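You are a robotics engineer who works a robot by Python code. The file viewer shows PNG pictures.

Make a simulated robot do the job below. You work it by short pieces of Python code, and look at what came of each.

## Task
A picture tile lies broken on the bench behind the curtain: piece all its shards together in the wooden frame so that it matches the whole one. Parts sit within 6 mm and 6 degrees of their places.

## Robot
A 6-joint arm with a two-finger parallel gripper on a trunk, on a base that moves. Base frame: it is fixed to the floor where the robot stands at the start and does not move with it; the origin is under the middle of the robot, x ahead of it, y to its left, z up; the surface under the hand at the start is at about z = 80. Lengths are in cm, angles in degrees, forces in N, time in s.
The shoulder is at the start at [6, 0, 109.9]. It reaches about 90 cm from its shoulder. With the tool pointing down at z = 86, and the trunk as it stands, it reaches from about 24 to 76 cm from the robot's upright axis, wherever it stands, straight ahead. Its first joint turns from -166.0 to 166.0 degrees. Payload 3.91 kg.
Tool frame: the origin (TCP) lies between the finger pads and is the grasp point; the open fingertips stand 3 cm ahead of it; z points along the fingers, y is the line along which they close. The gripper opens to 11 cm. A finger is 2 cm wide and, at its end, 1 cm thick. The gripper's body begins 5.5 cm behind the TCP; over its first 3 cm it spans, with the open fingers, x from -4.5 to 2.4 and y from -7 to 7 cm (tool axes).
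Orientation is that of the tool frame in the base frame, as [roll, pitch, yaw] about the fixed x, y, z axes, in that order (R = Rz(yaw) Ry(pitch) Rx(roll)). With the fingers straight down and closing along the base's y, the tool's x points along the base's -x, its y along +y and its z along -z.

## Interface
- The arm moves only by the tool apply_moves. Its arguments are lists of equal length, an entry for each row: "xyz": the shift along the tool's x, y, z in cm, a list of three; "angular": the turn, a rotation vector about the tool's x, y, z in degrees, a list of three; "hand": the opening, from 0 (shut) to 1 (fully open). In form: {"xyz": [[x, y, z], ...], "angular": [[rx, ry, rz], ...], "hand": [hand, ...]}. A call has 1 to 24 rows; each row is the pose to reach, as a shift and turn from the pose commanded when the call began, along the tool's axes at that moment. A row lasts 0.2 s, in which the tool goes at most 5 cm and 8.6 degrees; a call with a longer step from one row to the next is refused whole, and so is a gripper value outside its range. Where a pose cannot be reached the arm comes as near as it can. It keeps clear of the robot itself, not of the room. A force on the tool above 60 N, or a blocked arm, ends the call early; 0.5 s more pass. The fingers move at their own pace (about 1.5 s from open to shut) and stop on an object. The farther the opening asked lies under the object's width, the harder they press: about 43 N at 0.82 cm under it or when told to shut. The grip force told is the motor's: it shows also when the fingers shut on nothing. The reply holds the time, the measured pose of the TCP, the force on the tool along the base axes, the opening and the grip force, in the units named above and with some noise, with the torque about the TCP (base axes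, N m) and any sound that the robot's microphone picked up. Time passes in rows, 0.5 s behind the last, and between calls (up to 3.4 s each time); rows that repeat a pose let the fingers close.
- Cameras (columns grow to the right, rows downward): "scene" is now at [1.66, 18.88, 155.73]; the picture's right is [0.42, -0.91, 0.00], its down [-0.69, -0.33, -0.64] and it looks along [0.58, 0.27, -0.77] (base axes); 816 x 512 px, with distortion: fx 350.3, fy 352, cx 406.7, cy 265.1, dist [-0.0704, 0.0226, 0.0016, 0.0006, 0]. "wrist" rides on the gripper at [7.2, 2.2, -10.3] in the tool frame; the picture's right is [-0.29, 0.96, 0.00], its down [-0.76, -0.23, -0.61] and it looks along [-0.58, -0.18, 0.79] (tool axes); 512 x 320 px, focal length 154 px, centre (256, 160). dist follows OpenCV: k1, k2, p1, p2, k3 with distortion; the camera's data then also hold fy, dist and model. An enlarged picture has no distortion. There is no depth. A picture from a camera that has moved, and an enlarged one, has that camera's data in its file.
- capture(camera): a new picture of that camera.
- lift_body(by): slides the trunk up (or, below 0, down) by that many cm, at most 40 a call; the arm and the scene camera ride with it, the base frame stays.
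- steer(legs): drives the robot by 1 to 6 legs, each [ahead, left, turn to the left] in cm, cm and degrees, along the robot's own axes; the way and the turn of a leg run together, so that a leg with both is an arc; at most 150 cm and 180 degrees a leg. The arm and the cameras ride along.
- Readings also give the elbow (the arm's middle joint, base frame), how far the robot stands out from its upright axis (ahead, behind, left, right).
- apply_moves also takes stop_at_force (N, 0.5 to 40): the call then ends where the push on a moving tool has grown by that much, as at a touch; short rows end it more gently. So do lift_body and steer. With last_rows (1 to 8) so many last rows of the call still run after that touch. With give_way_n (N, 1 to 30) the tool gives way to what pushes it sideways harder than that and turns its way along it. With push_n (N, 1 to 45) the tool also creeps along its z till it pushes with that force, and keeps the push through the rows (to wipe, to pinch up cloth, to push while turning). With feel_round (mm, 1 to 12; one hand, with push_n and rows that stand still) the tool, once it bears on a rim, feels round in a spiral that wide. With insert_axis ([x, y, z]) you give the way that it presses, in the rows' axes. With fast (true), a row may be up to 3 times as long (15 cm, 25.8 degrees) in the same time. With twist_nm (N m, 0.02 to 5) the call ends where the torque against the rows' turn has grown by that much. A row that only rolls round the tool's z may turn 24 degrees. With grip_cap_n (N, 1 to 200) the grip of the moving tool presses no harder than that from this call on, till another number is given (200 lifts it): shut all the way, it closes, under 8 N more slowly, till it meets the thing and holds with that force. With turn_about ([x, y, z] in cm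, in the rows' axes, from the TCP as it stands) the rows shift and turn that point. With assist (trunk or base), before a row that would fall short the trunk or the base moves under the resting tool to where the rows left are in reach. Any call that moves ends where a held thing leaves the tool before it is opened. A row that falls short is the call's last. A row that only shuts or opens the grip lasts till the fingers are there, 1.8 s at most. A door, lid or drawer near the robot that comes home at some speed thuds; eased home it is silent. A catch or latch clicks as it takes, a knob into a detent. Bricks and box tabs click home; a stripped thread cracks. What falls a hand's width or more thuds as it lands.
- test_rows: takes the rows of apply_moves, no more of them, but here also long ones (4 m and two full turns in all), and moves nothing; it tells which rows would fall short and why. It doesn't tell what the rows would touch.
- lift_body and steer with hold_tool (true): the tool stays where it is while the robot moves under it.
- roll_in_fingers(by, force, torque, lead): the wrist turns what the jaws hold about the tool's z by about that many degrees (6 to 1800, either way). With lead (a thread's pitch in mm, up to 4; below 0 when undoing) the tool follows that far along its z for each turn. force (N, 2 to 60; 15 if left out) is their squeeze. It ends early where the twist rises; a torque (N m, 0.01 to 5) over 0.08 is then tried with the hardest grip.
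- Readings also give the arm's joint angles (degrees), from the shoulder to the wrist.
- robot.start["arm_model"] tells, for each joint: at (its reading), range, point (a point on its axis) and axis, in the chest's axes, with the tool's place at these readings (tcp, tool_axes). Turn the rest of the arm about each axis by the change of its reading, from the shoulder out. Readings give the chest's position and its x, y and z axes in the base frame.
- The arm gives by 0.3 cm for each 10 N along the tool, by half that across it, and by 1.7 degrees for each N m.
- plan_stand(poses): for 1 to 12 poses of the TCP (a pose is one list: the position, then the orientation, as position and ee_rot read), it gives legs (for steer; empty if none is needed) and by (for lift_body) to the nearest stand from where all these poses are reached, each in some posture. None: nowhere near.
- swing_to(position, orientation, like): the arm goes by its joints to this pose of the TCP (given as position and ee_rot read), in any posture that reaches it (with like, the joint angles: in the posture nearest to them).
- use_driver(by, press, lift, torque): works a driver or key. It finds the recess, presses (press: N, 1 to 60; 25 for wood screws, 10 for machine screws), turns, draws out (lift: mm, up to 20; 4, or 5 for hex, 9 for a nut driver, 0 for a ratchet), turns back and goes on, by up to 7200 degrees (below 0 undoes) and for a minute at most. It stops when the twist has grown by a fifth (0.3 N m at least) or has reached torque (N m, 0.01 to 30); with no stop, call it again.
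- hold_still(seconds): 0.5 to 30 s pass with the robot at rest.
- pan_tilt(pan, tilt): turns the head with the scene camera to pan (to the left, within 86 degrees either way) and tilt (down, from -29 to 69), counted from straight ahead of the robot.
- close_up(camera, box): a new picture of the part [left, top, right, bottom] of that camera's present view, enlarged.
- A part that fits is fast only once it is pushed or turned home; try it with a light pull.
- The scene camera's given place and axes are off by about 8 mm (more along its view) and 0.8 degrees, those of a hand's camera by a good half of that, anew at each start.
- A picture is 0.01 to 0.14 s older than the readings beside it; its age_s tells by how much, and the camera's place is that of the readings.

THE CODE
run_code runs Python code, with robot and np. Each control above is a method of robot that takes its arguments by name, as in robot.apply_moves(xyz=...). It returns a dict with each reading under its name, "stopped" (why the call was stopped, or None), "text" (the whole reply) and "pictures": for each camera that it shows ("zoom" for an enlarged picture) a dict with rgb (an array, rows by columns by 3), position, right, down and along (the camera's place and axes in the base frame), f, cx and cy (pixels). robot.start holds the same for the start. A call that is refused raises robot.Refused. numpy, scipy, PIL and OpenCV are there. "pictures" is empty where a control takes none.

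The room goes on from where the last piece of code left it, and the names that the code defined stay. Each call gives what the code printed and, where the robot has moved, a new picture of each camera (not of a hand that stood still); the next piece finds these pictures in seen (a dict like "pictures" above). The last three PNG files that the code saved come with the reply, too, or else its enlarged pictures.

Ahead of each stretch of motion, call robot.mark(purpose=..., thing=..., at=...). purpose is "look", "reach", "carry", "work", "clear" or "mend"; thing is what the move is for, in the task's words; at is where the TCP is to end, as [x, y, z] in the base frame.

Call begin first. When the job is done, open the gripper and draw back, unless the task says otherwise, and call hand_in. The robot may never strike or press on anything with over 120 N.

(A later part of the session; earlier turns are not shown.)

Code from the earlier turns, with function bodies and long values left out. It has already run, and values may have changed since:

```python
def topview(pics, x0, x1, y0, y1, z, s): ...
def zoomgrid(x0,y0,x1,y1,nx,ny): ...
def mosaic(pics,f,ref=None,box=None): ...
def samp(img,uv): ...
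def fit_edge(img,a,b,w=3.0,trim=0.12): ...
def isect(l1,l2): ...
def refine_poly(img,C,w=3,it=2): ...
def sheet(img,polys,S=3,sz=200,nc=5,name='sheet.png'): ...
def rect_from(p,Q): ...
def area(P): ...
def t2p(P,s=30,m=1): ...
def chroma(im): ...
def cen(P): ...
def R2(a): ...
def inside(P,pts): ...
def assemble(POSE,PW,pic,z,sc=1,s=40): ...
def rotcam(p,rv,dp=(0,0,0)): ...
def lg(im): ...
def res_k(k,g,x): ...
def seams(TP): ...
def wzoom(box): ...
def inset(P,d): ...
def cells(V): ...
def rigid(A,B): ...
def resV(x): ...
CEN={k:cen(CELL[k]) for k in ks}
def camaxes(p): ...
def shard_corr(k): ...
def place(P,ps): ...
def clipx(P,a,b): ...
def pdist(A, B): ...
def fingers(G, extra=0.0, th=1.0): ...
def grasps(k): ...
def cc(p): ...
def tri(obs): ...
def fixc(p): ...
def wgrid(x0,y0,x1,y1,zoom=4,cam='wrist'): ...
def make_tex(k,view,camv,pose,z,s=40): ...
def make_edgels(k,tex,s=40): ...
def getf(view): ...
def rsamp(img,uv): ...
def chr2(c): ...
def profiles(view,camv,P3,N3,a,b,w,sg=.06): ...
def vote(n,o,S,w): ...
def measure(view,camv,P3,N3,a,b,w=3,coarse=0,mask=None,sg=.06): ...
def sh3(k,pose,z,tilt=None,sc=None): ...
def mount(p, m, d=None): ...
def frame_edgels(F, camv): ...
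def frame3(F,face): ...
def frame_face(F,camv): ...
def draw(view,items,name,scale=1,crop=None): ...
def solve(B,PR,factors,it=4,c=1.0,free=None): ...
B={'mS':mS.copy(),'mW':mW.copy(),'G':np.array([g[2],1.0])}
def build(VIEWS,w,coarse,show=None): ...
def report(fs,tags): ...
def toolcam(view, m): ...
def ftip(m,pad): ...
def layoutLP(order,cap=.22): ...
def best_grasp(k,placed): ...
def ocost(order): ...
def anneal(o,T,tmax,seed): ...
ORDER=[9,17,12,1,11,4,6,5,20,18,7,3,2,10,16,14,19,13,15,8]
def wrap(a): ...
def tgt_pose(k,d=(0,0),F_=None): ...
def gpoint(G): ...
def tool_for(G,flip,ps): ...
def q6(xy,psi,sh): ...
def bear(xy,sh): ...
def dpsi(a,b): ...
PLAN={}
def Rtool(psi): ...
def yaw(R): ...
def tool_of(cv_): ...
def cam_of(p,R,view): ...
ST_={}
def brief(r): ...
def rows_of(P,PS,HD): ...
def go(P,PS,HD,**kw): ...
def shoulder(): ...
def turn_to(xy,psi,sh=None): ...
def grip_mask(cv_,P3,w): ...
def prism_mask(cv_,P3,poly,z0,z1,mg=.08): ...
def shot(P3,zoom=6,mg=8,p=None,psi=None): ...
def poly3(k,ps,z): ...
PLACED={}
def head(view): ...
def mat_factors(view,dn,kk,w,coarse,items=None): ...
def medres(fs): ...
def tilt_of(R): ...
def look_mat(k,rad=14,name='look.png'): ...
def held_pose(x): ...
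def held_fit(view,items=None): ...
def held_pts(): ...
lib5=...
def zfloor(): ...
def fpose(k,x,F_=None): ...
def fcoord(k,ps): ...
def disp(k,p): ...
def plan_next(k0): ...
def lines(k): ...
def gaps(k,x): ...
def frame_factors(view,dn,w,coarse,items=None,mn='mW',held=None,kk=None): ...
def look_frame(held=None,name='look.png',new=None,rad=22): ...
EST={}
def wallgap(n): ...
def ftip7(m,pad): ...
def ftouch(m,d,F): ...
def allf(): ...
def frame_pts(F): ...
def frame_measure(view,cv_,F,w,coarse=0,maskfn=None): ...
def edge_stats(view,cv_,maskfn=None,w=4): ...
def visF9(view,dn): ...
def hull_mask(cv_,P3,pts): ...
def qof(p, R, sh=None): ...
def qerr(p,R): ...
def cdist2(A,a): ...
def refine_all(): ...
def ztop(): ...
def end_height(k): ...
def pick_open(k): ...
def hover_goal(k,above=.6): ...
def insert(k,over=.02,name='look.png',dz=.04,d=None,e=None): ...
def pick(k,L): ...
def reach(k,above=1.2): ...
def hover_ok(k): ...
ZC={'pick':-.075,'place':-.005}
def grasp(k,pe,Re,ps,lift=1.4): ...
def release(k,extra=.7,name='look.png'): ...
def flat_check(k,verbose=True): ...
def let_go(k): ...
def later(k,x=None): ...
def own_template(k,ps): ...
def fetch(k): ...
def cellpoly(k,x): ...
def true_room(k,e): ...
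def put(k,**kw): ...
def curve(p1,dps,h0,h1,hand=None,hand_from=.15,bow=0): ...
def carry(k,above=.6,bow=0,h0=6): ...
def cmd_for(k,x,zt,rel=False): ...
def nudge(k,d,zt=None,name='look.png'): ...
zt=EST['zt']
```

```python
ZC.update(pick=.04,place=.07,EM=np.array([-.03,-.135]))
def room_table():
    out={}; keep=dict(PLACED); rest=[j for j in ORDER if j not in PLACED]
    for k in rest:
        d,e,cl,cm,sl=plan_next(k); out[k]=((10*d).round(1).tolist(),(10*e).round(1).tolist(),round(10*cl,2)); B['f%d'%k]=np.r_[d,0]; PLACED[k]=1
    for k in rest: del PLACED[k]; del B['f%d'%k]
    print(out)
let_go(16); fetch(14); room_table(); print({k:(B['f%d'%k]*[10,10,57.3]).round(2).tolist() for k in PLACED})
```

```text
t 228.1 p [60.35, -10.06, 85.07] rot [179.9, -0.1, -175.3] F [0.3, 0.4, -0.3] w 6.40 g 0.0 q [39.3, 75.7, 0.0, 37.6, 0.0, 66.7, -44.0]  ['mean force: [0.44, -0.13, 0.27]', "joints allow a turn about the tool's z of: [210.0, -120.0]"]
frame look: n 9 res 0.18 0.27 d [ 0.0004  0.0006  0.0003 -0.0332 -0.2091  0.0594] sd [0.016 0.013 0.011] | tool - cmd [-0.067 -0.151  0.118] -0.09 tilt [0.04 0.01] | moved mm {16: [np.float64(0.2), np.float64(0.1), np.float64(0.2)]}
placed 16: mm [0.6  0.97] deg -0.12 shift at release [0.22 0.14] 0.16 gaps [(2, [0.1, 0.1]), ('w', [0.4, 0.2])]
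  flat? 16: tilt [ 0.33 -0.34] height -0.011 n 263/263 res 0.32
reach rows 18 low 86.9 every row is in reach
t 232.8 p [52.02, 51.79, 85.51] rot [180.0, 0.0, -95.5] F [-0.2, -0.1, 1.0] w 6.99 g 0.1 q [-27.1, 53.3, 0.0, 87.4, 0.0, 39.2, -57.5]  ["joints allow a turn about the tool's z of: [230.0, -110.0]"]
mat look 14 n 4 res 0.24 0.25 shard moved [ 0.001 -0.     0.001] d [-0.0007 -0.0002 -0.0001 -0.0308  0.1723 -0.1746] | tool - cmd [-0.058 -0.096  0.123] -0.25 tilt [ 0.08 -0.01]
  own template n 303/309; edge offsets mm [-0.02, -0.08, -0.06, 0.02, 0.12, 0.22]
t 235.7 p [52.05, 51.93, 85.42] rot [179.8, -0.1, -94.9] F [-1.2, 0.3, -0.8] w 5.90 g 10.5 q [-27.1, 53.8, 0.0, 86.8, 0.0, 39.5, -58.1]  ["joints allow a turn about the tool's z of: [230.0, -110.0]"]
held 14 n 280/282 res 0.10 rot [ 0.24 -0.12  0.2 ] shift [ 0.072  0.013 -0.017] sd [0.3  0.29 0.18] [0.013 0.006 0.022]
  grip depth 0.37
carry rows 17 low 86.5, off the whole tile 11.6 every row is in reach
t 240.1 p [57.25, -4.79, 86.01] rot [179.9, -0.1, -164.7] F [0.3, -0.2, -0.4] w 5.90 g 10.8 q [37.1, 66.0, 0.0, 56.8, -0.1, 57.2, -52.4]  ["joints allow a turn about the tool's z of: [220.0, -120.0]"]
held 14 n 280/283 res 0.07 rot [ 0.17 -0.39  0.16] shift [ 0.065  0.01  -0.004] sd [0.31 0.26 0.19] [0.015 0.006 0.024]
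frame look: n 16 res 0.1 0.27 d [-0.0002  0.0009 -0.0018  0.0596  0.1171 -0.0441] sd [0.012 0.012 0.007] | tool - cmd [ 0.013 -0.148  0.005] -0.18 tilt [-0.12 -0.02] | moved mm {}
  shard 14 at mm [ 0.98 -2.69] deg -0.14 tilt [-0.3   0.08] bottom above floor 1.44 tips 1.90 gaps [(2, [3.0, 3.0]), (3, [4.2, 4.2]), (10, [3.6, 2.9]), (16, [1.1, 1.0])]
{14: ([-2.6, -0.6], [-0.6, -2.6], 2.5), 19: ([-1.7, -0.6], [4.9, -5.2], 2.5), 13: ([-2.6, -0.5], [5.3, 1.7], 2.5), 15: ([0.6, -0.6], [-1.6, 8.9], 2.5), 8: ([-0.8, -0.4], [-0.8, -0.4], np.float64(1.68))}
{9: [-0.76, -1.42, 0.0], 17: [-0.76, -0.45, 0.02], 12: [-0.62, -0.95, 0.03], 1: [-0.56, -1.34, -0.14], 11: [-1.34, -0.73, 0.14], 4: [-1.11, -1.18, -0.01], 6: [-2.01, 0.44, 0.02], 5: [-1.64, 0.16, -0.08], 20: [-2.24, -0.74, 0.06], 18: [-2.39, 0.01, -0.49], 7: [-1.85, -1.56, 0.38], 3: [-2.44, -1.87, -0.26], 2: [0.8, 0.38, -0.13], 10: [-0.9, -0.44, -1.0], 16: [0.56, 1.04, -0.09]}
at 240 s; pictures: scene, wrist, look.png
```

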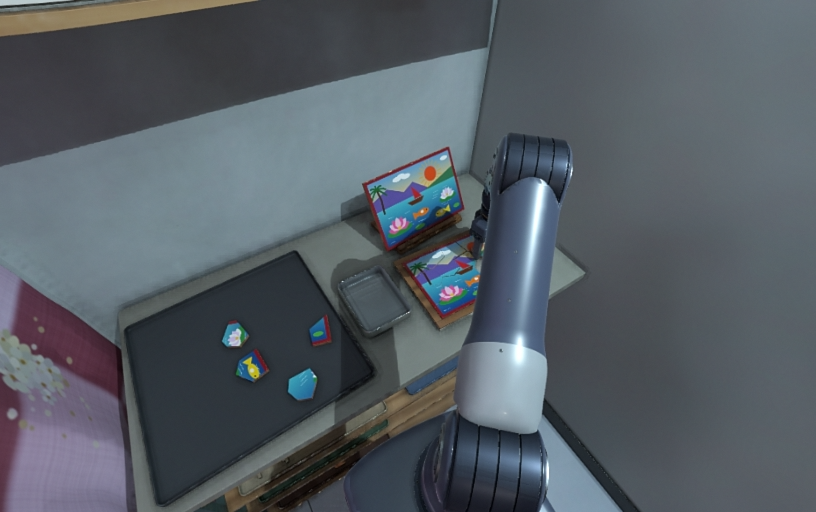

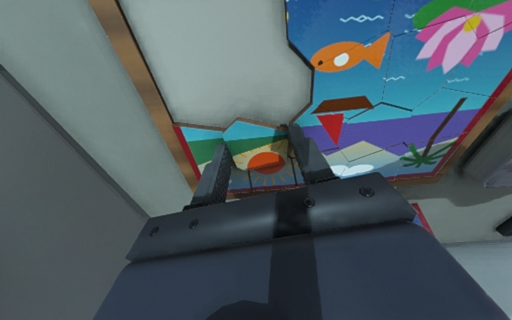

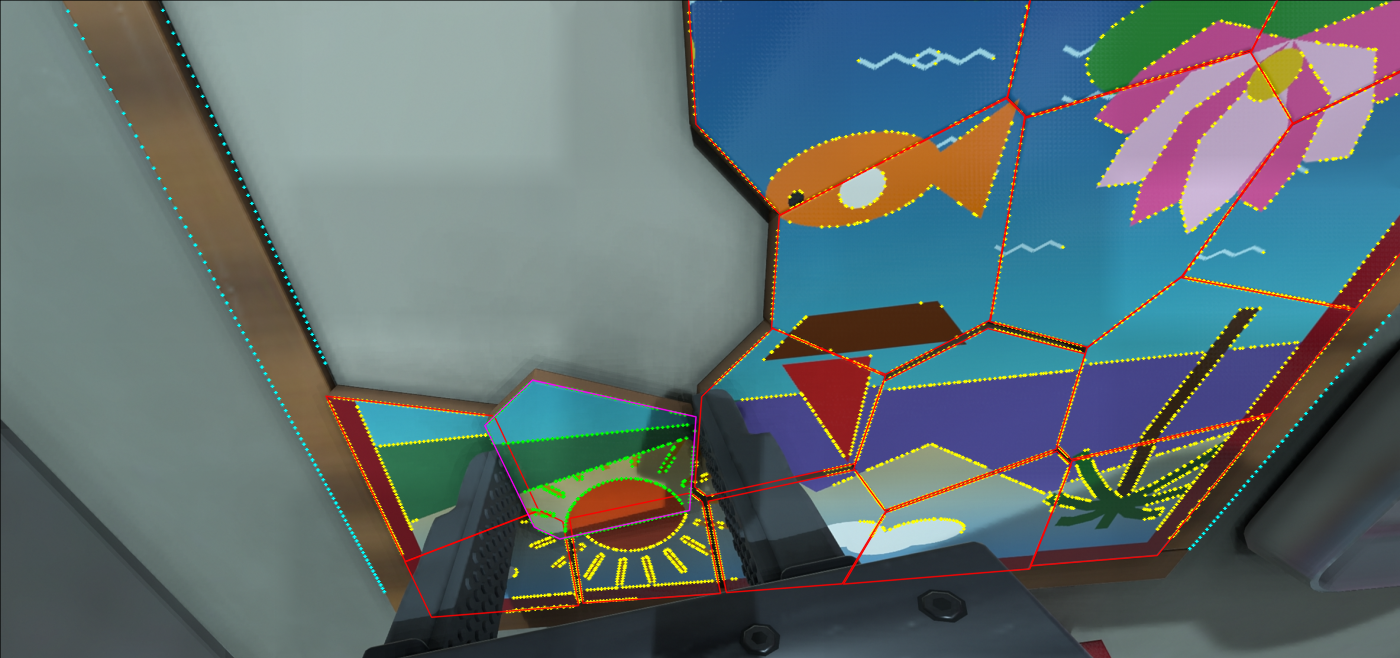

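```python
import itertools
exec(lib5[lib5.index('def plan_next'):lib5.index('def lines')].replace("[(-.7,.7)]*2","[(-1.5,1.5)]*2").replace("[(-.26,.26)]*2","[(-.32,.32)]*2"))
O0=list(ORDER)
for v14 in(-.06,.03):
    B['f14']=np.array([-.28,v14,0]); PLACED[14]=1; out=[]
    for p in itertools.permutations([19,13,15,8]):
        ORDER[16:]=p; out.append((round(10*float(plan_next(p[0])[3]),2),p))
    print(sorted(out)[::-1][:12]); del PLACED[14]; del B['f14']
ORDER[:]=O0
```

```text
[(1.75, (19, 13, 15, 8)), (1.54, (19, 13, 8, 15)), (1.29, (19, 8, 13, 15)), (1.18, (8, 19, 13, 15)), (1.16, (19, 8, 15, 13)), (1.15, (8, 19, 15, 13)), (1.15, (8, 15, 19, 13)), (1.11, (19, 15, 13, 8)), (1.11, (19, 15, 8, 13)), (1.11, (15, 19, 13, 8)), (1.11, (15, 19, 8, 13)), (1.1, (15, 8, 19, 13))]
[(1.88, (19, 13, 15, 8)), (1.83, (19, 13, 8, 15)), (1.34, (19, 8, 13, 15)), (1.33, (8, 19, 13, 15)), (1.33, (8, 15, 13, 19)), (1.32, (15, 8, 13, 19)), (1.25, (19, 8, 15, 13)), (1.23, (8, 19, 15, 13)), (1.23, (8, 15, 19, 13)), (1.21, (19, 15, 13, 8)), (1.21, (19, 15, 8, 13)), (1.21, (15, 19, 13, 8))]
at 240 s; pictures: none, as the robot has not moved
```

```python
print(true_room(14,np.array([-.06,-.36]))); r=put(14,d=[-.28,.04],e=[-.06,-.36]); print((B['f10']*[10,10,57.3]).round(2))
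```

```text
0.25759367208632467
  true room at way in 2.50 mm
final mm [-2.8  0.4] way in [-0.6 -3.6] room 2.50 later 1.72 slack 0.00 top above others 0.48
t 241.4 p [57.7, -4.39, 85.14] rot [179.9, -0.1, -164.7] F [0.5, 0.6, -1.0] w 5.90 g 10.7 q [36.6, 67.1, 0.0, 56.6, -0.2, 56.5, -51.9]  ["joints allow a turn about the tool's z of: [220.0, -120.0]"]
held 14 n 280/282 res 0.07 rot [ 0.18 -0.38  0.15] shift [ 0.068  0.011 -0.009] sd [0.31 0.26 0.19] [0.014 0.006 0.024]
frame look: n 16 res 0.14 0.3 d [ 0.0001  0.0011  0.0009  0.1068 -0.1064  0.0001] sd [0.011 0.012 0.006] | tool - cmd [ 0.014 -0.163  0.031] -0.33 tilt [-0.14 -0.02] | moved mm {10: [np.float64(-0.2), np.float64(0.6), np.float64(0.4)]}
  shard 14 at mm [-2.63  0.79] deg -0.20 tilt [-0.27  0.1 ] bottom above floor 0.51 tips 0.96 gaps [(2, [2.5, 2.6]), (3, [0.4, 0.4]), (10, [0.0, -0.3]), (16, [4.0, 3.9])]
  joint err [ 0.08  0.16 -0.42 -0.12  0.37  0.31] | off plan mm [0.17 0.39] z -0.17
  later room if left so (np.float64(1.89), np.float64(0.0))
[-1.1   0.15 -0.58]
at 241 s; pictures: scene, wrist, look.png
```

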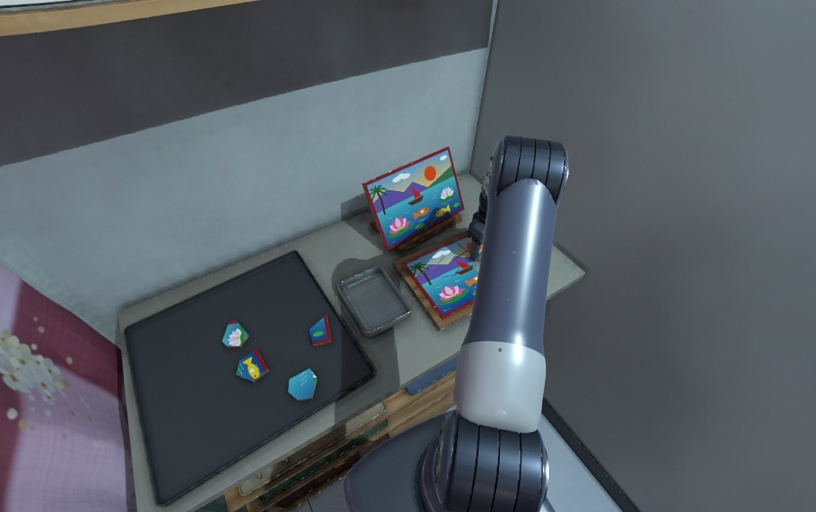

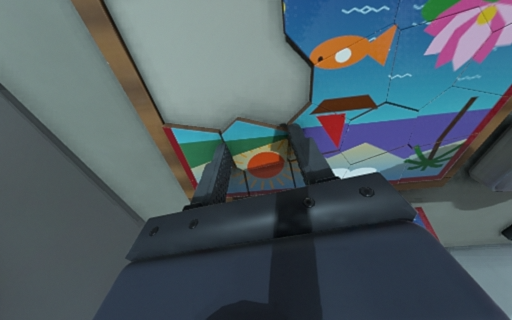

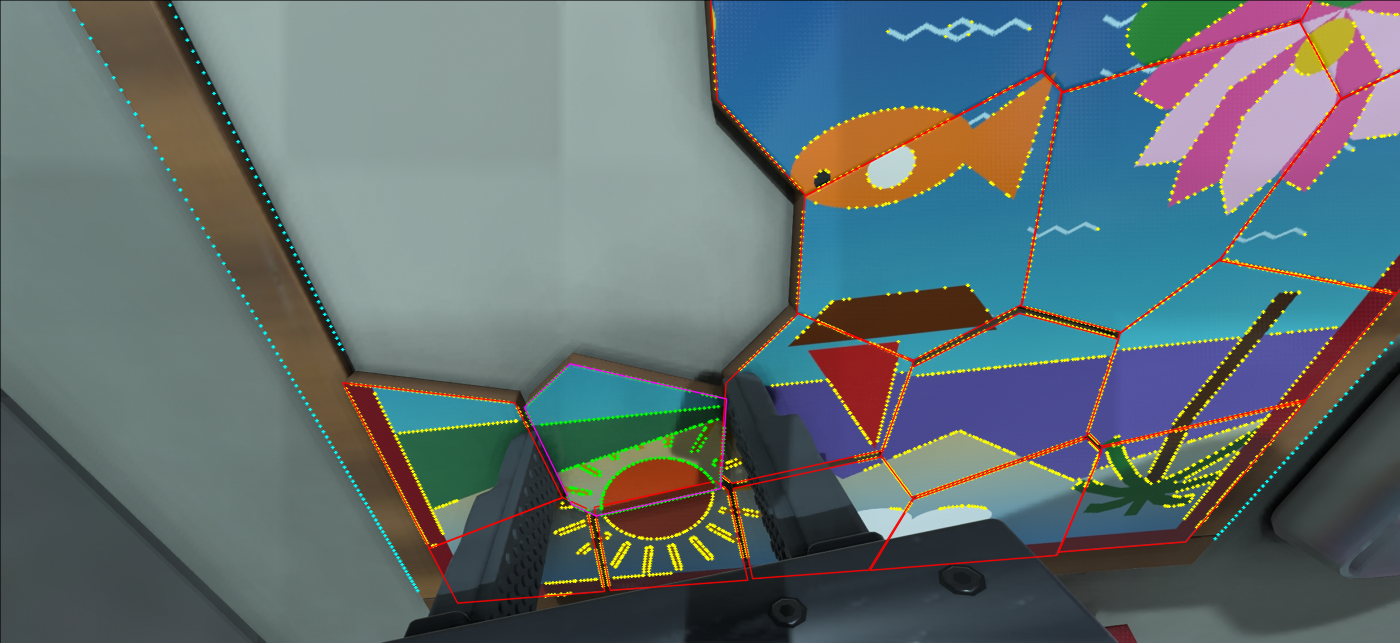

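```python
ZC.update(pick=.04,place=.05,EM=np.array([-.01,-.145]))
let_go(14); fetch(19); room_table(); r=put(19,over=.07)
```

```text
t 242.0 p [57.69, -4.4, 85.16] rot [179.9, -0.3, -164.3] F [0.4, 0.6, 0.2] w 6.58 g 0.0 q [36.6, 67.1, 0.0, 56.5, -0.2, 56.6, -52.2]  ['mean force: [0.28, 0.11, 0.0]', "joints allow a turn about the tool's z of: [220.0, -120.0]"]
frame look: n 17 res 0.1 0.27 d [-0.0003 -0.0004 -0.0004  0.0788 -0.0345 -0.0005] sd [0.011 0.012 0.006] | tool - cmd [ 0.006 -0.166  0.056] 0.04 tilt [-0.26  0.03] | moved mm {}
placed 14: mm [-2.72  0.63] deg 0.14 shift at release [-0.08 -0.16] 0.34 gaps [(2, [2.7, 2.7]), (3, [0.5, 0.2]), (10, [0.4, -0.1]), (16, [4.0, 4.1])]
  flat? 14: tilt [ 0.05 -0.28] height -0.022 n 309/309 res 0.23
reach rows 17 low 87.0 every row is in reach
t 246.6 p [41.78, 50.58, 85.5] rot [179.9, 0.0, -82.5] F [0.7, 0.0, -0.3] w 7.29 g 0.0 q [-32.5, 46.1, 0.0, 106.5, 0.0, 27.5, -65.0]  ["joints allow a turn about the tool's z of: [230.0, -100.0]"]
mat look 19 n 2 res 0.32 0.4 shard moved [ 0.001 -0.005 -0.   ] d [-0.0001 -0.     -0.0005 -0.1236  0.143   0.0359] | tool - cmd [-0.002 -0.034  0.056] -0.11 tilt [-0.12 -0.02]
  own template n 152/152; edge offsets mm [0.22, 0.04, 0.06, 0.05, 0.1, 0.15]
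t 249.3 p [41.78, 50.6, 85.41] rot [179.9, 0.0, -82.5] F [0.0, -0.6, -0.7] w 6.25 g 11.5 q [-32.3, 46.4, 0.0, 106.6, 0.3, 27.0, -65.5]  ["joints allow a turn about the tool's z of: [240.0, -100.0]"]
held 19 n 134/137 res 0.07 rot [ 0.23 -0.08  0.11] shift [-0.101  0.014  0.062] sd [0.24 0.25 0.15] [0.013 0.006 0.024]
  grip depth 0.29
carry rows 17 low 86.5, off the whole tile 16.6 every row is in reach
t 253.6 p [52.37, -3.58, 86.26] rot [179.9, -0.1, -104.8] F [0.7, 0.2, 0.0] w 6.25 g 11.9 q [39.4, 60.2, 0.0, 69.6, 0.0, 50.2, -114.6]  ["joints allow a turn about the tool's z of: [280.0, -50.0]"]
held 19 n 135/137 res 0.13 rot [ 0.18 -0.11  0.18] shift [-0.105  0.007  0.075] sd [0.27 0.29 0.17] [0.015 0.007 0.027]
frame look: n 9 res 0.16 0.23 d [ 0.0005  0.0002 -0.0003  0.0544  0.1681 -0.0228] sd [0.014 0.014 0.011] | tool - cmd [ 0.015 -0.086  0.014] 0.27 tilt [0.03 0.08] | moved mm {}
  shard 19 at mm [ 3.62 -3.15] deg 0.20 tilt [-0.24 -0.13] bottom above floor 1.45 tips 1.99 gaps [(3, [5.9, 5.7]), (7, [6.0, 6.1]), (14, [2.2, 2.2]), (20, [3.0, 3.1])]
{19: ([-2.2, -1.1], [3.2, -3.4], 2.5), 13: ([-2.4, -0.6], [5.7, 1.7], 2.5), 15: ([0.6, -0.6], [-1.6, 11.7], 2.5), 8: ([-0.9, -0.3], [-0.9, -0.3], np.float64(1.84))}
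  true room at way in 2.50 mm
final mm [-2.18 -1.06] way in [ 3.21 -3.43] room 2.50 later 1.84 slack 0.00 top above others 0.40
t 255.0 p [52.6, -3.13, 85.15] rot [179.9, 0.0, -105.3] F [0.1, -0.5, -0.2] w 6.25 g 11.3 q [38.7, 61.0, 0.0, 70.0, -0.1, 49.0, -113.4]  ["joints allow a turn about the tool's z of: [280.0, -60.0]"]
held 19 n 134/136 res 0.13 rot [0.21 0.11 0.18] shift [-0.09   0.012  0.047] sd [0.27 0.32 0.17] [0.017 0.007 0.031]
frame look: n 9 res 0.16 0.22 d [-0.0001  0.      0.0003 -0.0096  0.1293  0.0805] sd [0.012 0.013 0.01 ] | tool - cmd [ 0.027 -0.143  0.094] -0.13 tilt [-0.04  0.07] | moved mm {}
  shard 19 at mm [-2.44 -0.64] deg -0.32 tilt [-0.13  0.09] bottom above floor 0.53 tips 1.03 gaps [(3, [-0.1, -0.1]), (7, [-0.1, 0.3]), (14, [1.7, 2.2]), (20, [0.6, 0.4])]
  joint err [ 0.11  0.04 -0.33  0.04  0.36 -0.01] | off plan mm [-0.27  0.43] z 0.81
  later room if left so (np.float64(1.94), np.float64(0.0))
at 255 s; pictures: scene, wrist, look.png
```

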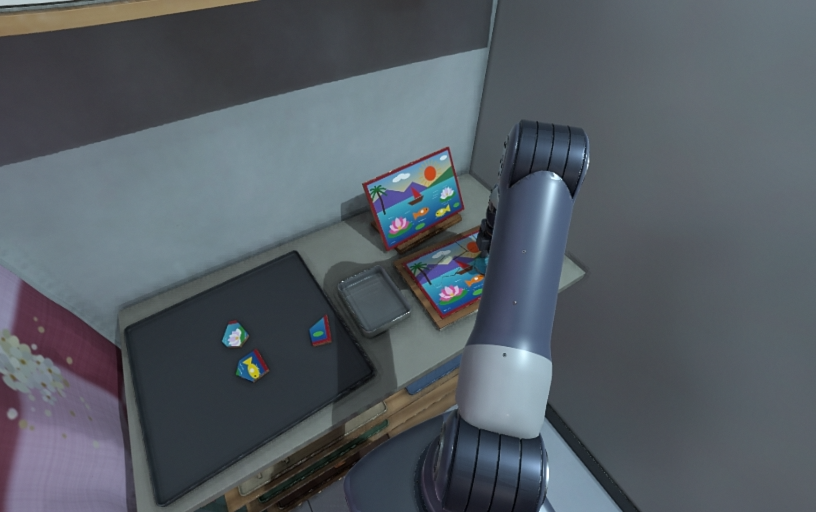

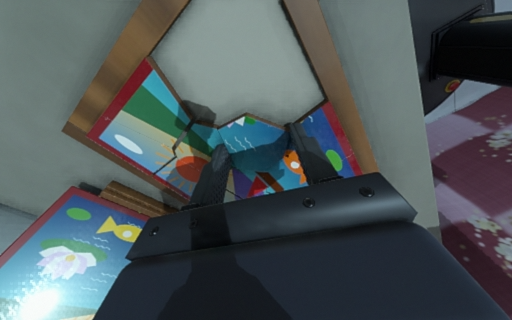

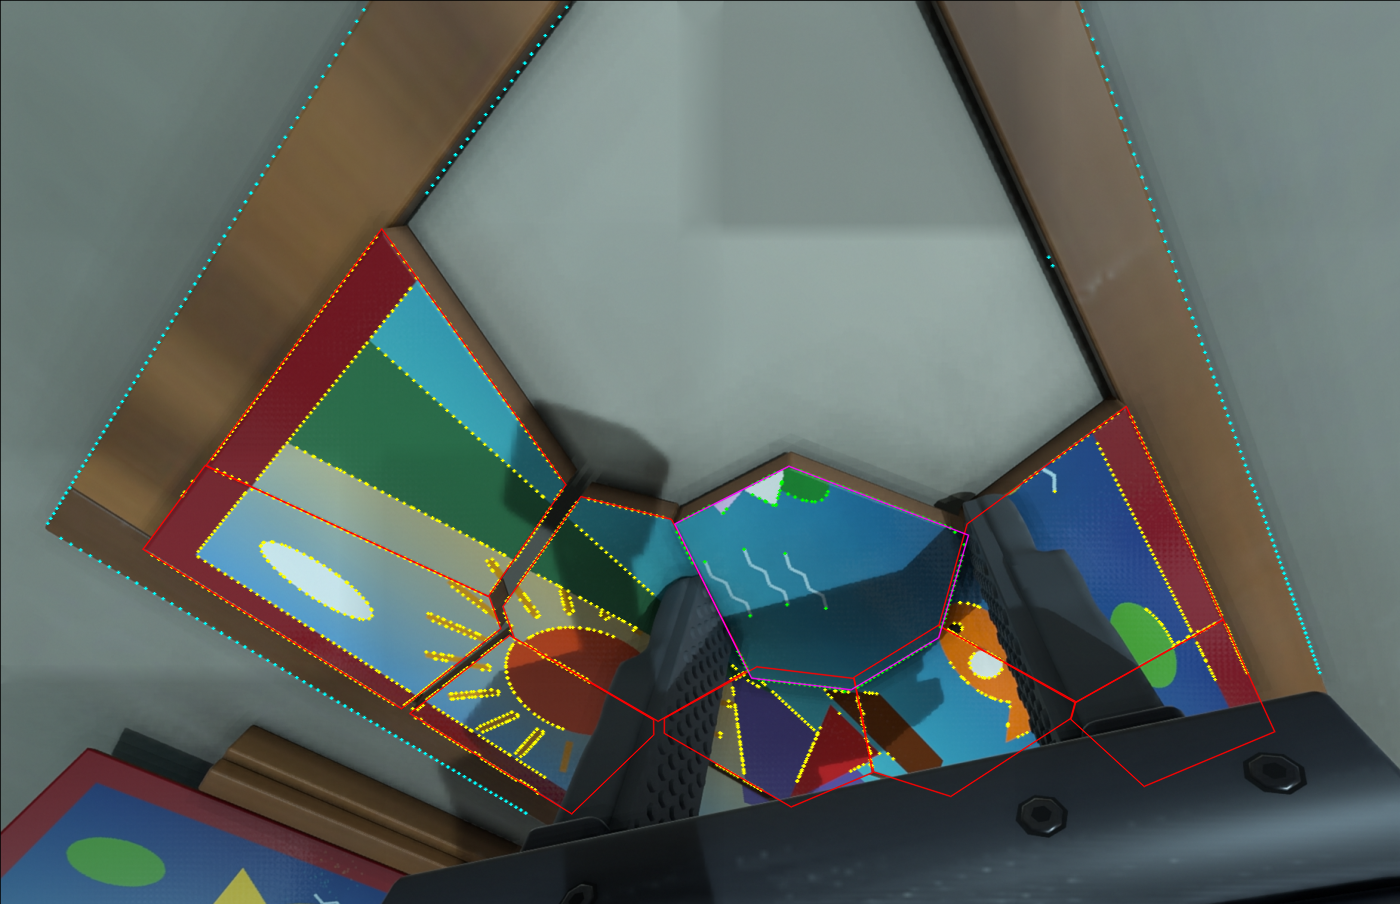

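```python
ZC.update(pick=.05,place=.075,EM=np.array([0,-.145]))
let_go(19); fetch(13); room_table(); r=put(13,over=.05)
```

```text
t 255.7 p [52.6, -2.85, 85.05] rot [179.8, 0.0, -105.5] F [-0.5, -0.6, 1.6] w 6.93 g 0.1 q [38.6, 61.2, 0.0, 70.1, -0.1, 48.8, -113.3]  ["joints allow a turn about the tool's z of: [280.0, -60.0]"]
frame look: n 9 res 0.16 0.26 d [-0.0014 -0.0009  0.0015  0.0061 -0.0481  0.0206] sd [0.012 0.013 0.01 ] | tool - cmd [ 0.033 -0.061  0.044] -0.15 tilt [-0.05  0.08] | moved mm {7: [np.float64(-0.2), np.float64(0.0), np.float64(-0.1)], 14: [np.float64(0.2), np.float64(0.3), np.float64(-0.1)], 19: [np.float64(-0.2), np.float64(-0.1), np.float64(0.2)]}
placed 19: mm [-2.69 -0.74] deg -0.12 shift at release [-0.24 -0.1 ] 0.2 gaps [(3, [-0.1, -0.1]), (7, [-0.0, 0.2]), (14, [2.3, 2.6]), (20, [0.4, 0.3])]
  flat? 19: tilt [ 0.02 -0.17] height -0.010 n 152/152 res 0.21
reach rows 18 low 87.4 every row is in reach
t 260.2 p [50.98, 60.81, 85.57] rot [-180.0, 0.0, -165.5] F [-0.3, 0.7, -0.3] w 7.26 g 0.1 q [-36.7, 56.9, 0.0, 78.9, 0.1, 44.3, 22.1]  ["joints allow a turn about the tool's z of: [150.0, -190.0]"]
mat look 13 n 2 res 0.2 0.23 shard moved [-0.    -0.     0.002] d [ 0.0002  0.0002 -0.0003 -0.0052  0.07   -0.0578] | tool - cmd [-0.096  0.046  0.122] -0.06 tilt [-0.04 -0.12]
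  own template n 266/266; edge offsets mm [-0.01, 0.03, -0.07, 0.06, 0.09]
t 262.9 p [51.04, 60.52, 85.36] rot [-179.8, -0.4, -165.5] F [-0.1, -0.4, 0.2] w 6.15 g 11.1 q [-36.5, 57.2, 0.0, 78.7, 0.0, 44.5, 21.9]  ["joints allow a turn about the tool's z of: [150.0, -190.0]"]
held 13 n 248/248 res 0.12 rot [-0.51  0.25  0.25] shift [0.081 0.021 0.052] sd [0.23 0.24 0.1 ] [0.01  0.004 0.017]
  grip depth 0.30
carry rows 19 low 86.9, off the whole tile 16.4 every row is in reach
t 267.7 p [49.17, -6.87, 86.2] rot [-179.9, -0.1, 95.4] F [-0.5, 0.4, -0.1] w 6.15 g 11.5 q [44.2, 60.1, 0.0, 70.0, -0.1, 50.2, 40.3]  ["joints allow a turn about the tool's z of: [130.0, -210.0]"]
held 13 n 248/248 res 0.16 rot [-0.35 -0.11  0.23] shift [0.061 0.012 0.088] sd [0.26 0.22 0.11] [0.011 0.005 0.018]
frame look: n 10 res 0.14 0.34 d [-0.0001 -0.0005 -0.0003 -0.0155 -0.1908 -0.1091] sd [0.013 0.014 0.008] | tool - cmd [ 0.072 -0.189  0.02 ] 0.32 tilt [-0.21  0.09] | moved mm {}
  shard 13 at mm [6.88 2.04] deg 0.34 tilt [-0.16 -0.01] bottom above floor 1.44 tips 1.98 gaps [(19, [3.2, 3.6]), (20, [10.0, 10.2]), ('w', [2.7, 3.1])]
{13: ([-2.7, -0.6], [4.6, 1.7], 2.5), 15: ([0.3, -0.6], [-1.6, 7.1], 2.5), 8: ([-1.2, 0.0], [-1.2, 0.0], np.float64(2.13))}
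  true room at way in 2.50 mm
final mm [-2.74 -0.23] way in [4.56 1.67] room 2.50 later 2.13 slack 0.00 top above others 0.39
t 269.0 p [48.68, -5.97, 85.12] rot [-179.9, -0.1, 94.9] F [1.1, -0.1, -1.2] w 6.15 g 10.8 q [43.8, 60.2, 0.0, 72.2, -0.1, 47.8, 41.3]  ["joints allow a turn about the tool's z of: [130.0, -210.0]"]
held 13 n 248/248 res 0.13 rot [-0.32 -0.09  0.23] shift [0.073 0.016 0.071] sd [0.26 0.22 0.11] [0.011 0.004 0.018]
frame look: n 11 res 0.09 0.33 d [ 0.0007 -0.0004 -0.0004 -0.0179 -0.0609  0.0899] sd [0.013 0.013 0.008] | tool - cmd [-0.034 -0.181  0.044] 0.02 tilt [-0.19  0.09] | moved mm {}
  shard 13 at mm [-3.2  -0.91] deg -0.16 tilt [-0.13 -0.03] bottom above floor 0.43 tips 0.96 gaps [(19, [0.8, 0.8]), (20, [-0.0, -0.1]), ('w', [0.0, -0.2])]
  joint err [ 0.14  0.13 -0.42 -0.09  0.48 -0.1 ] | off plan mm [-0.46 -0.68] z -0.01
  later room if left so (np.float64(2.18), np.float64(0.0))
at 269 s; pictures: scene, wrist, look.png
```

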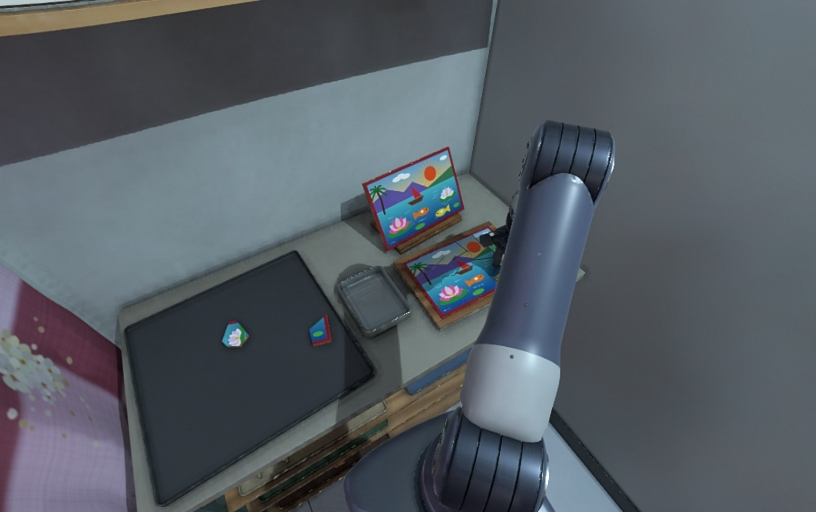

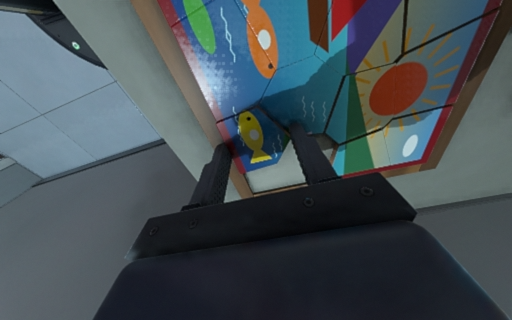

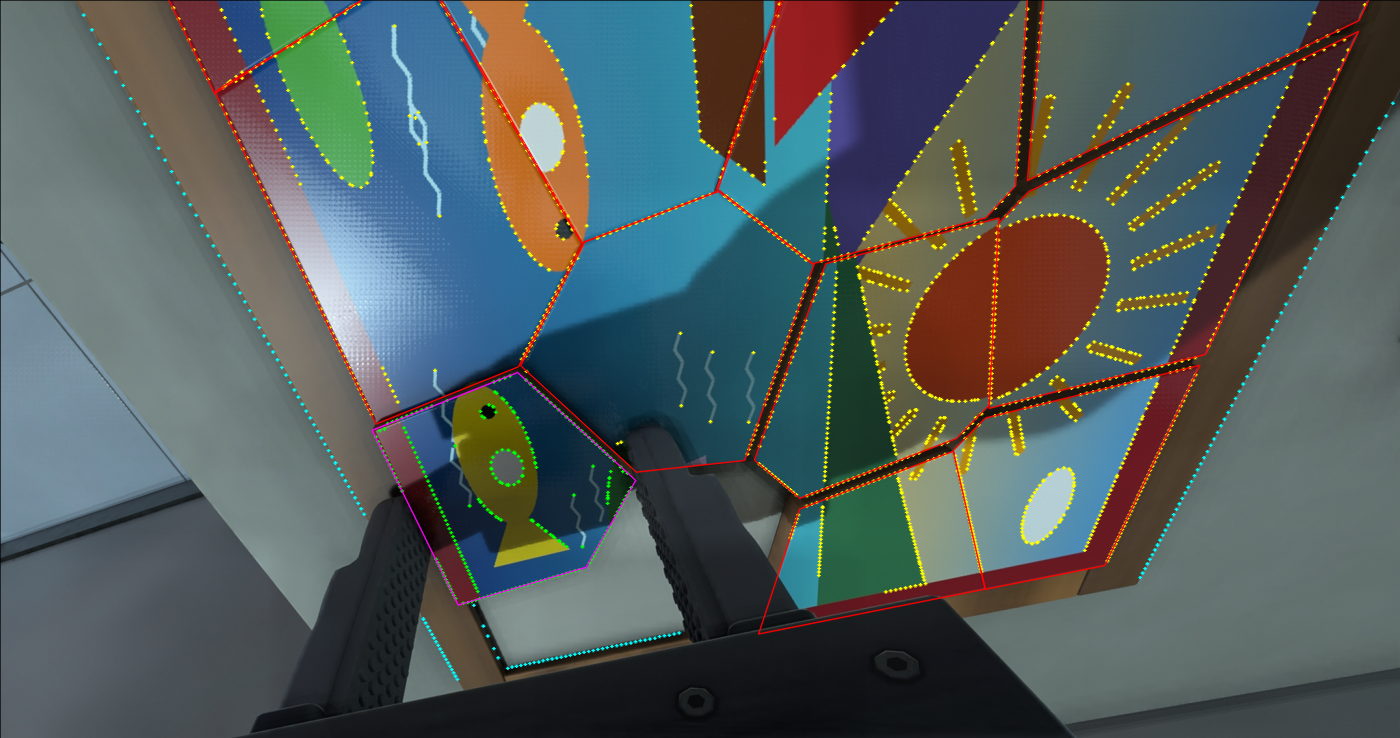

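```python
zt=EST['zt']; r=nudge(13,[-.31,-.02],zt=zt)
```

```text
t 269.7 p [48.82, -5.97, 85.26] rot [-179.8, -0.2, 94.9] F [0.0, -0.1, -0.1] w 6.15 g 11.7 q [43.7, 60.3, 0.0, 72.0, -0.1, 48.0, 41.4]  ["joints allow a turn about the tool's z of: [130.0, -210.0]"]
held 13 n 247/248 res 0.13 rot [-0.31 -0.08  0.23] shift [0.073 0.016 0.071] sd [0.26 0.22 0.11] [0.011 0.004 0.018]
frame look: n 11 res 0.17 0.37 d [ 0.0024 -0.0005  0.     -0.0191 -0.0107  0.0254] sd [0.013 0.013 0.008] | tool - cmd [-0.002 -0.153  0.062] -0.06 tilt [-0.23  0.06] | moved mm {}
  shard 13 at mm [-3.35  0.13] deg -0.15 tilt [-0.08 -0.01] bottom above floor 0.45 tips 0.98 gaps [(19, [-0.0, -0.1]), (20, [0.0, -0.0]), ('w', [1.0, 0.9])]
  off plan mm [-0.25  0.33] z 0.18 later (np.float64(2.04), np.float64(0.0))
at 270 s; pictures: scene, wrist, look.png
```

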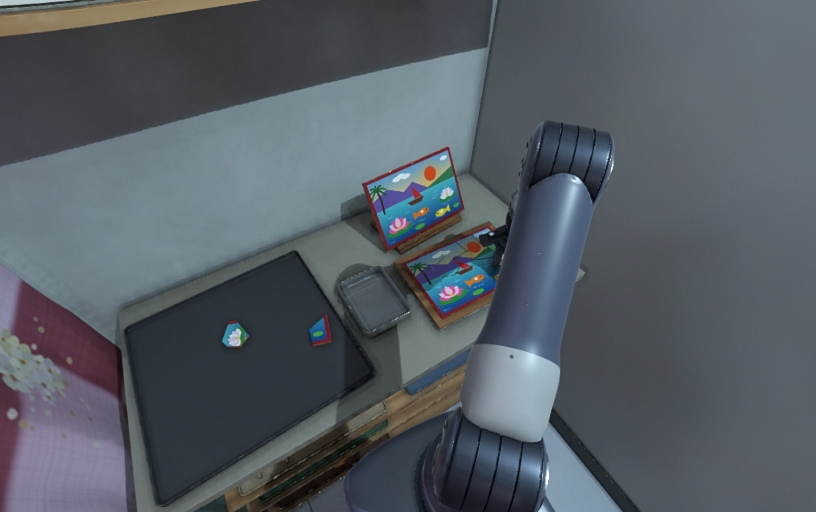

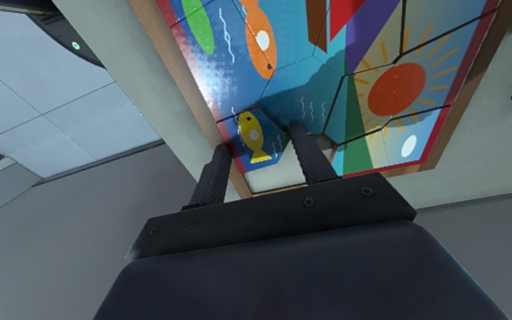

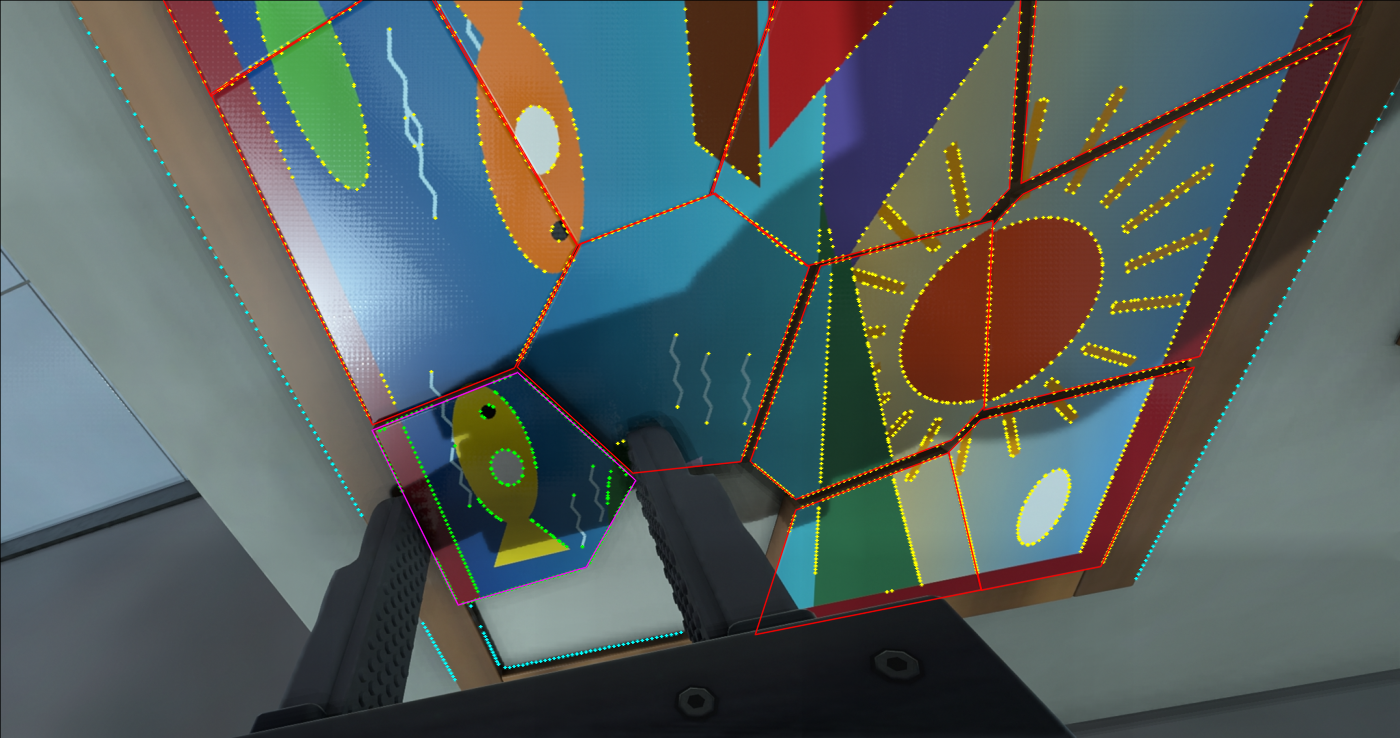

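```python
ZC.update(pick=.07,place=.065,EM=np.array([-.01,-.155]))
let_go(13); fetch(15); room_table(); e=plan_next(15)[1]
fr=min(pdist(Fg+CEN[15]+x,cellpoly(j,B['f%d'%j])) for Fg in fingers(PLAN[15]['G'],0,1.4) for j in PLACED for x in(e,np.zeros(2))); print('finger room',fr); assert fr>.3
r=put(15,d=[.09,-.085],over=.04)
```

```text
t 270.3 p [48.8, -5.97, 85.3] rot [-179.8, -0.2, 94.9] F [0.3, -0.3, 1.2] w 6.87 g 0.1 q [43.7, 60.2, 0.0, 72.0, -0.1, 48.1, 41.3]  ['mean force: [-0.06, 0.08, 0.11]', "joints allow a turn about the tool's z of: [130.0, -210.0]"]
frame look: n 12 res 0.16 0.35 d [ 0.0023 -0.0003  0.0001 -0.0187 -0.0138  0.0232] sd [0.012 0.013 0.008] | tool - cmd [-0.028 -0.153  0.098] -0.04 tilt [-0.28  0.09] | moved mm {}
placed 13: mm [-3.35 -0.05] deg 0.19 shift at release [ 0.01 -0.18] 0.33 gaps [(19, [0.1, 0.3]), (20, [-0.0, 0.2]), ('w', [0.7, 0.9])]
  flat? 13: tilt [-0.17 -0.96] height -0.010 n 265/266 res 0.29
reach rows 16 low 86.0 every row is in reach
t 274.5 p [52.59, 43.06, 85.34] rot [180.0, 0.1, 114.7] F [-0.5, 0.0, 1.0] w 7.14 g 0.0 q [-16.6, 51.2, 0.0, 93.0, -0.1, 35.8, 81.8]  ["joints allow a turn about the tool's z of: [90.0, -250.0]"]
mat look 15 n 1 res 0.23 0.22 shard moved [ 0.001 -0.     0.001] d [-0.0002  0.0003 -0.0003 -0.1601  0.0075  0.0675] | tool - cmd [-0.023 -0.142 -0.008] -0.13 tilt [-0.06 -0.24]
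  own template n 246/246; edge offsets mm [0.08, -0.11, 0.02, -0.05]
t 277.4 p [52.62, 43.25, 85.3] rot [-179.6, 0.2, 115.3] F [-0.5, 1.3, -0.9] w 6.06 g 11.1 q [-16.8, 51.5, 0.0, 92.8, -0.3, 36.0, 81.7]  ["joints allow a turn about the tool's z of: [90.0, -250.0]"]
held 15 n 227/227 res 0.10 rot [-0.27  0.07  0.1 ] shift [-0.065 -0.013 -0.005] sd [0.26 0.29 0.13] [0.015 0.006 0.028]
  grip depth 0.35
carry rows 17 low 85.4, off the whole tile 15.2 every row is in reach
t 281.8 p [48.85, -12.13, 86.16] rot [-179.7, 0.1, 128.5] F [0.0, 0.1, 0.2] w 6.06 g 10.8 q [48.0, 64.3, 0.0, 60.7, -0.3, 54.9, 3.7]  ["joints allow a turn about the tool's z of: [170.0, -170.0]"]
held 15 n 226/227 res 0.15 rot [-0.18  0.15  0.17] shift [-0.062 -0.01  -0.017] sd [0.31 0.33 0.14] [0.016 0.006 0.031]
frame look: n 10 res 0.2 0.26 d [-0.0009  0.0008  0.0005 -0.0402 -0.1121  0.0197] sd [0.011 0.018 0.011] | tool - cmd [ 0.017 -0.107 -0.065] -0.2 tilt [-0.17 -0.26] | moved mm {}
  shard 15 at mm [-0.43  1.67] deg -0.26 tilt [0.12 0.03] bottom above floor 1.40 tips 1.84 gaps [(13, [3.5, 3.8]), ('w', [2.6, 2.4]), ('w', [1.5, 1.1])]
{15: ([0.0, -0.6], [-1.6, 2.1], 2.5), 8: ([-1.2, 0.2], [-1.2, 0.2], np.float64(2.08))}
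finger room 0.7546297532616262
  true room at way in 2.50 mm
final mm [ 0.9  -0.85] way in [-1.61  2.09] room 2.50 later 2.08 slack 0.00 top above others 0.08
t 283.2 p [48.72, -12.22, 84.86] rot [-179.7, -0.1, 128.9] F [1.9, 0.7, -0.4] w 6.06 g 11.2 q [48.2, 65.7, 0.0, 60.6, -0.2, 53.7, 3.0]  ["joints allow a turn about the tool's z of: [170.0, -170.0]"]
held 15 n 226/227 res 0.09 rot [-0.19  0.02  0.13] shift [-0.059 -0.007 -0.022] sd [0.29 0.31 0.14] [0.015 0.006 0.029]
frame look: n 10 res 0.18 0.29 d [-0.0009  0.0014  0.0015  0.0726 -0.0326  0.018 ] sd [0.01  0.017 0.011] | tool - cmd [ 0.068 -0.056  0.032] 0.12 tilt [-0.15 -0.23] | moved mm {}
  shard 15 at mm [ 0.32 -0.4 ] deg 0.25 tilt [0.02 0.1 ] bottom above floor 0.13 tips 0.57 gaps [(13, [4.3, 4.3]), ('w', [0.3, 0.5]), ('w', [0.4, 0.8])]
  joint err [-0.11  0.04 -0.17 -0.34  0.05  0.19] | off plan mm [-0.58  0.45] z 0.04
  later room if left so (np.float64(2.04), np.float64(0.0))
at 283 s; pictures: scene, wrist, look.png
```

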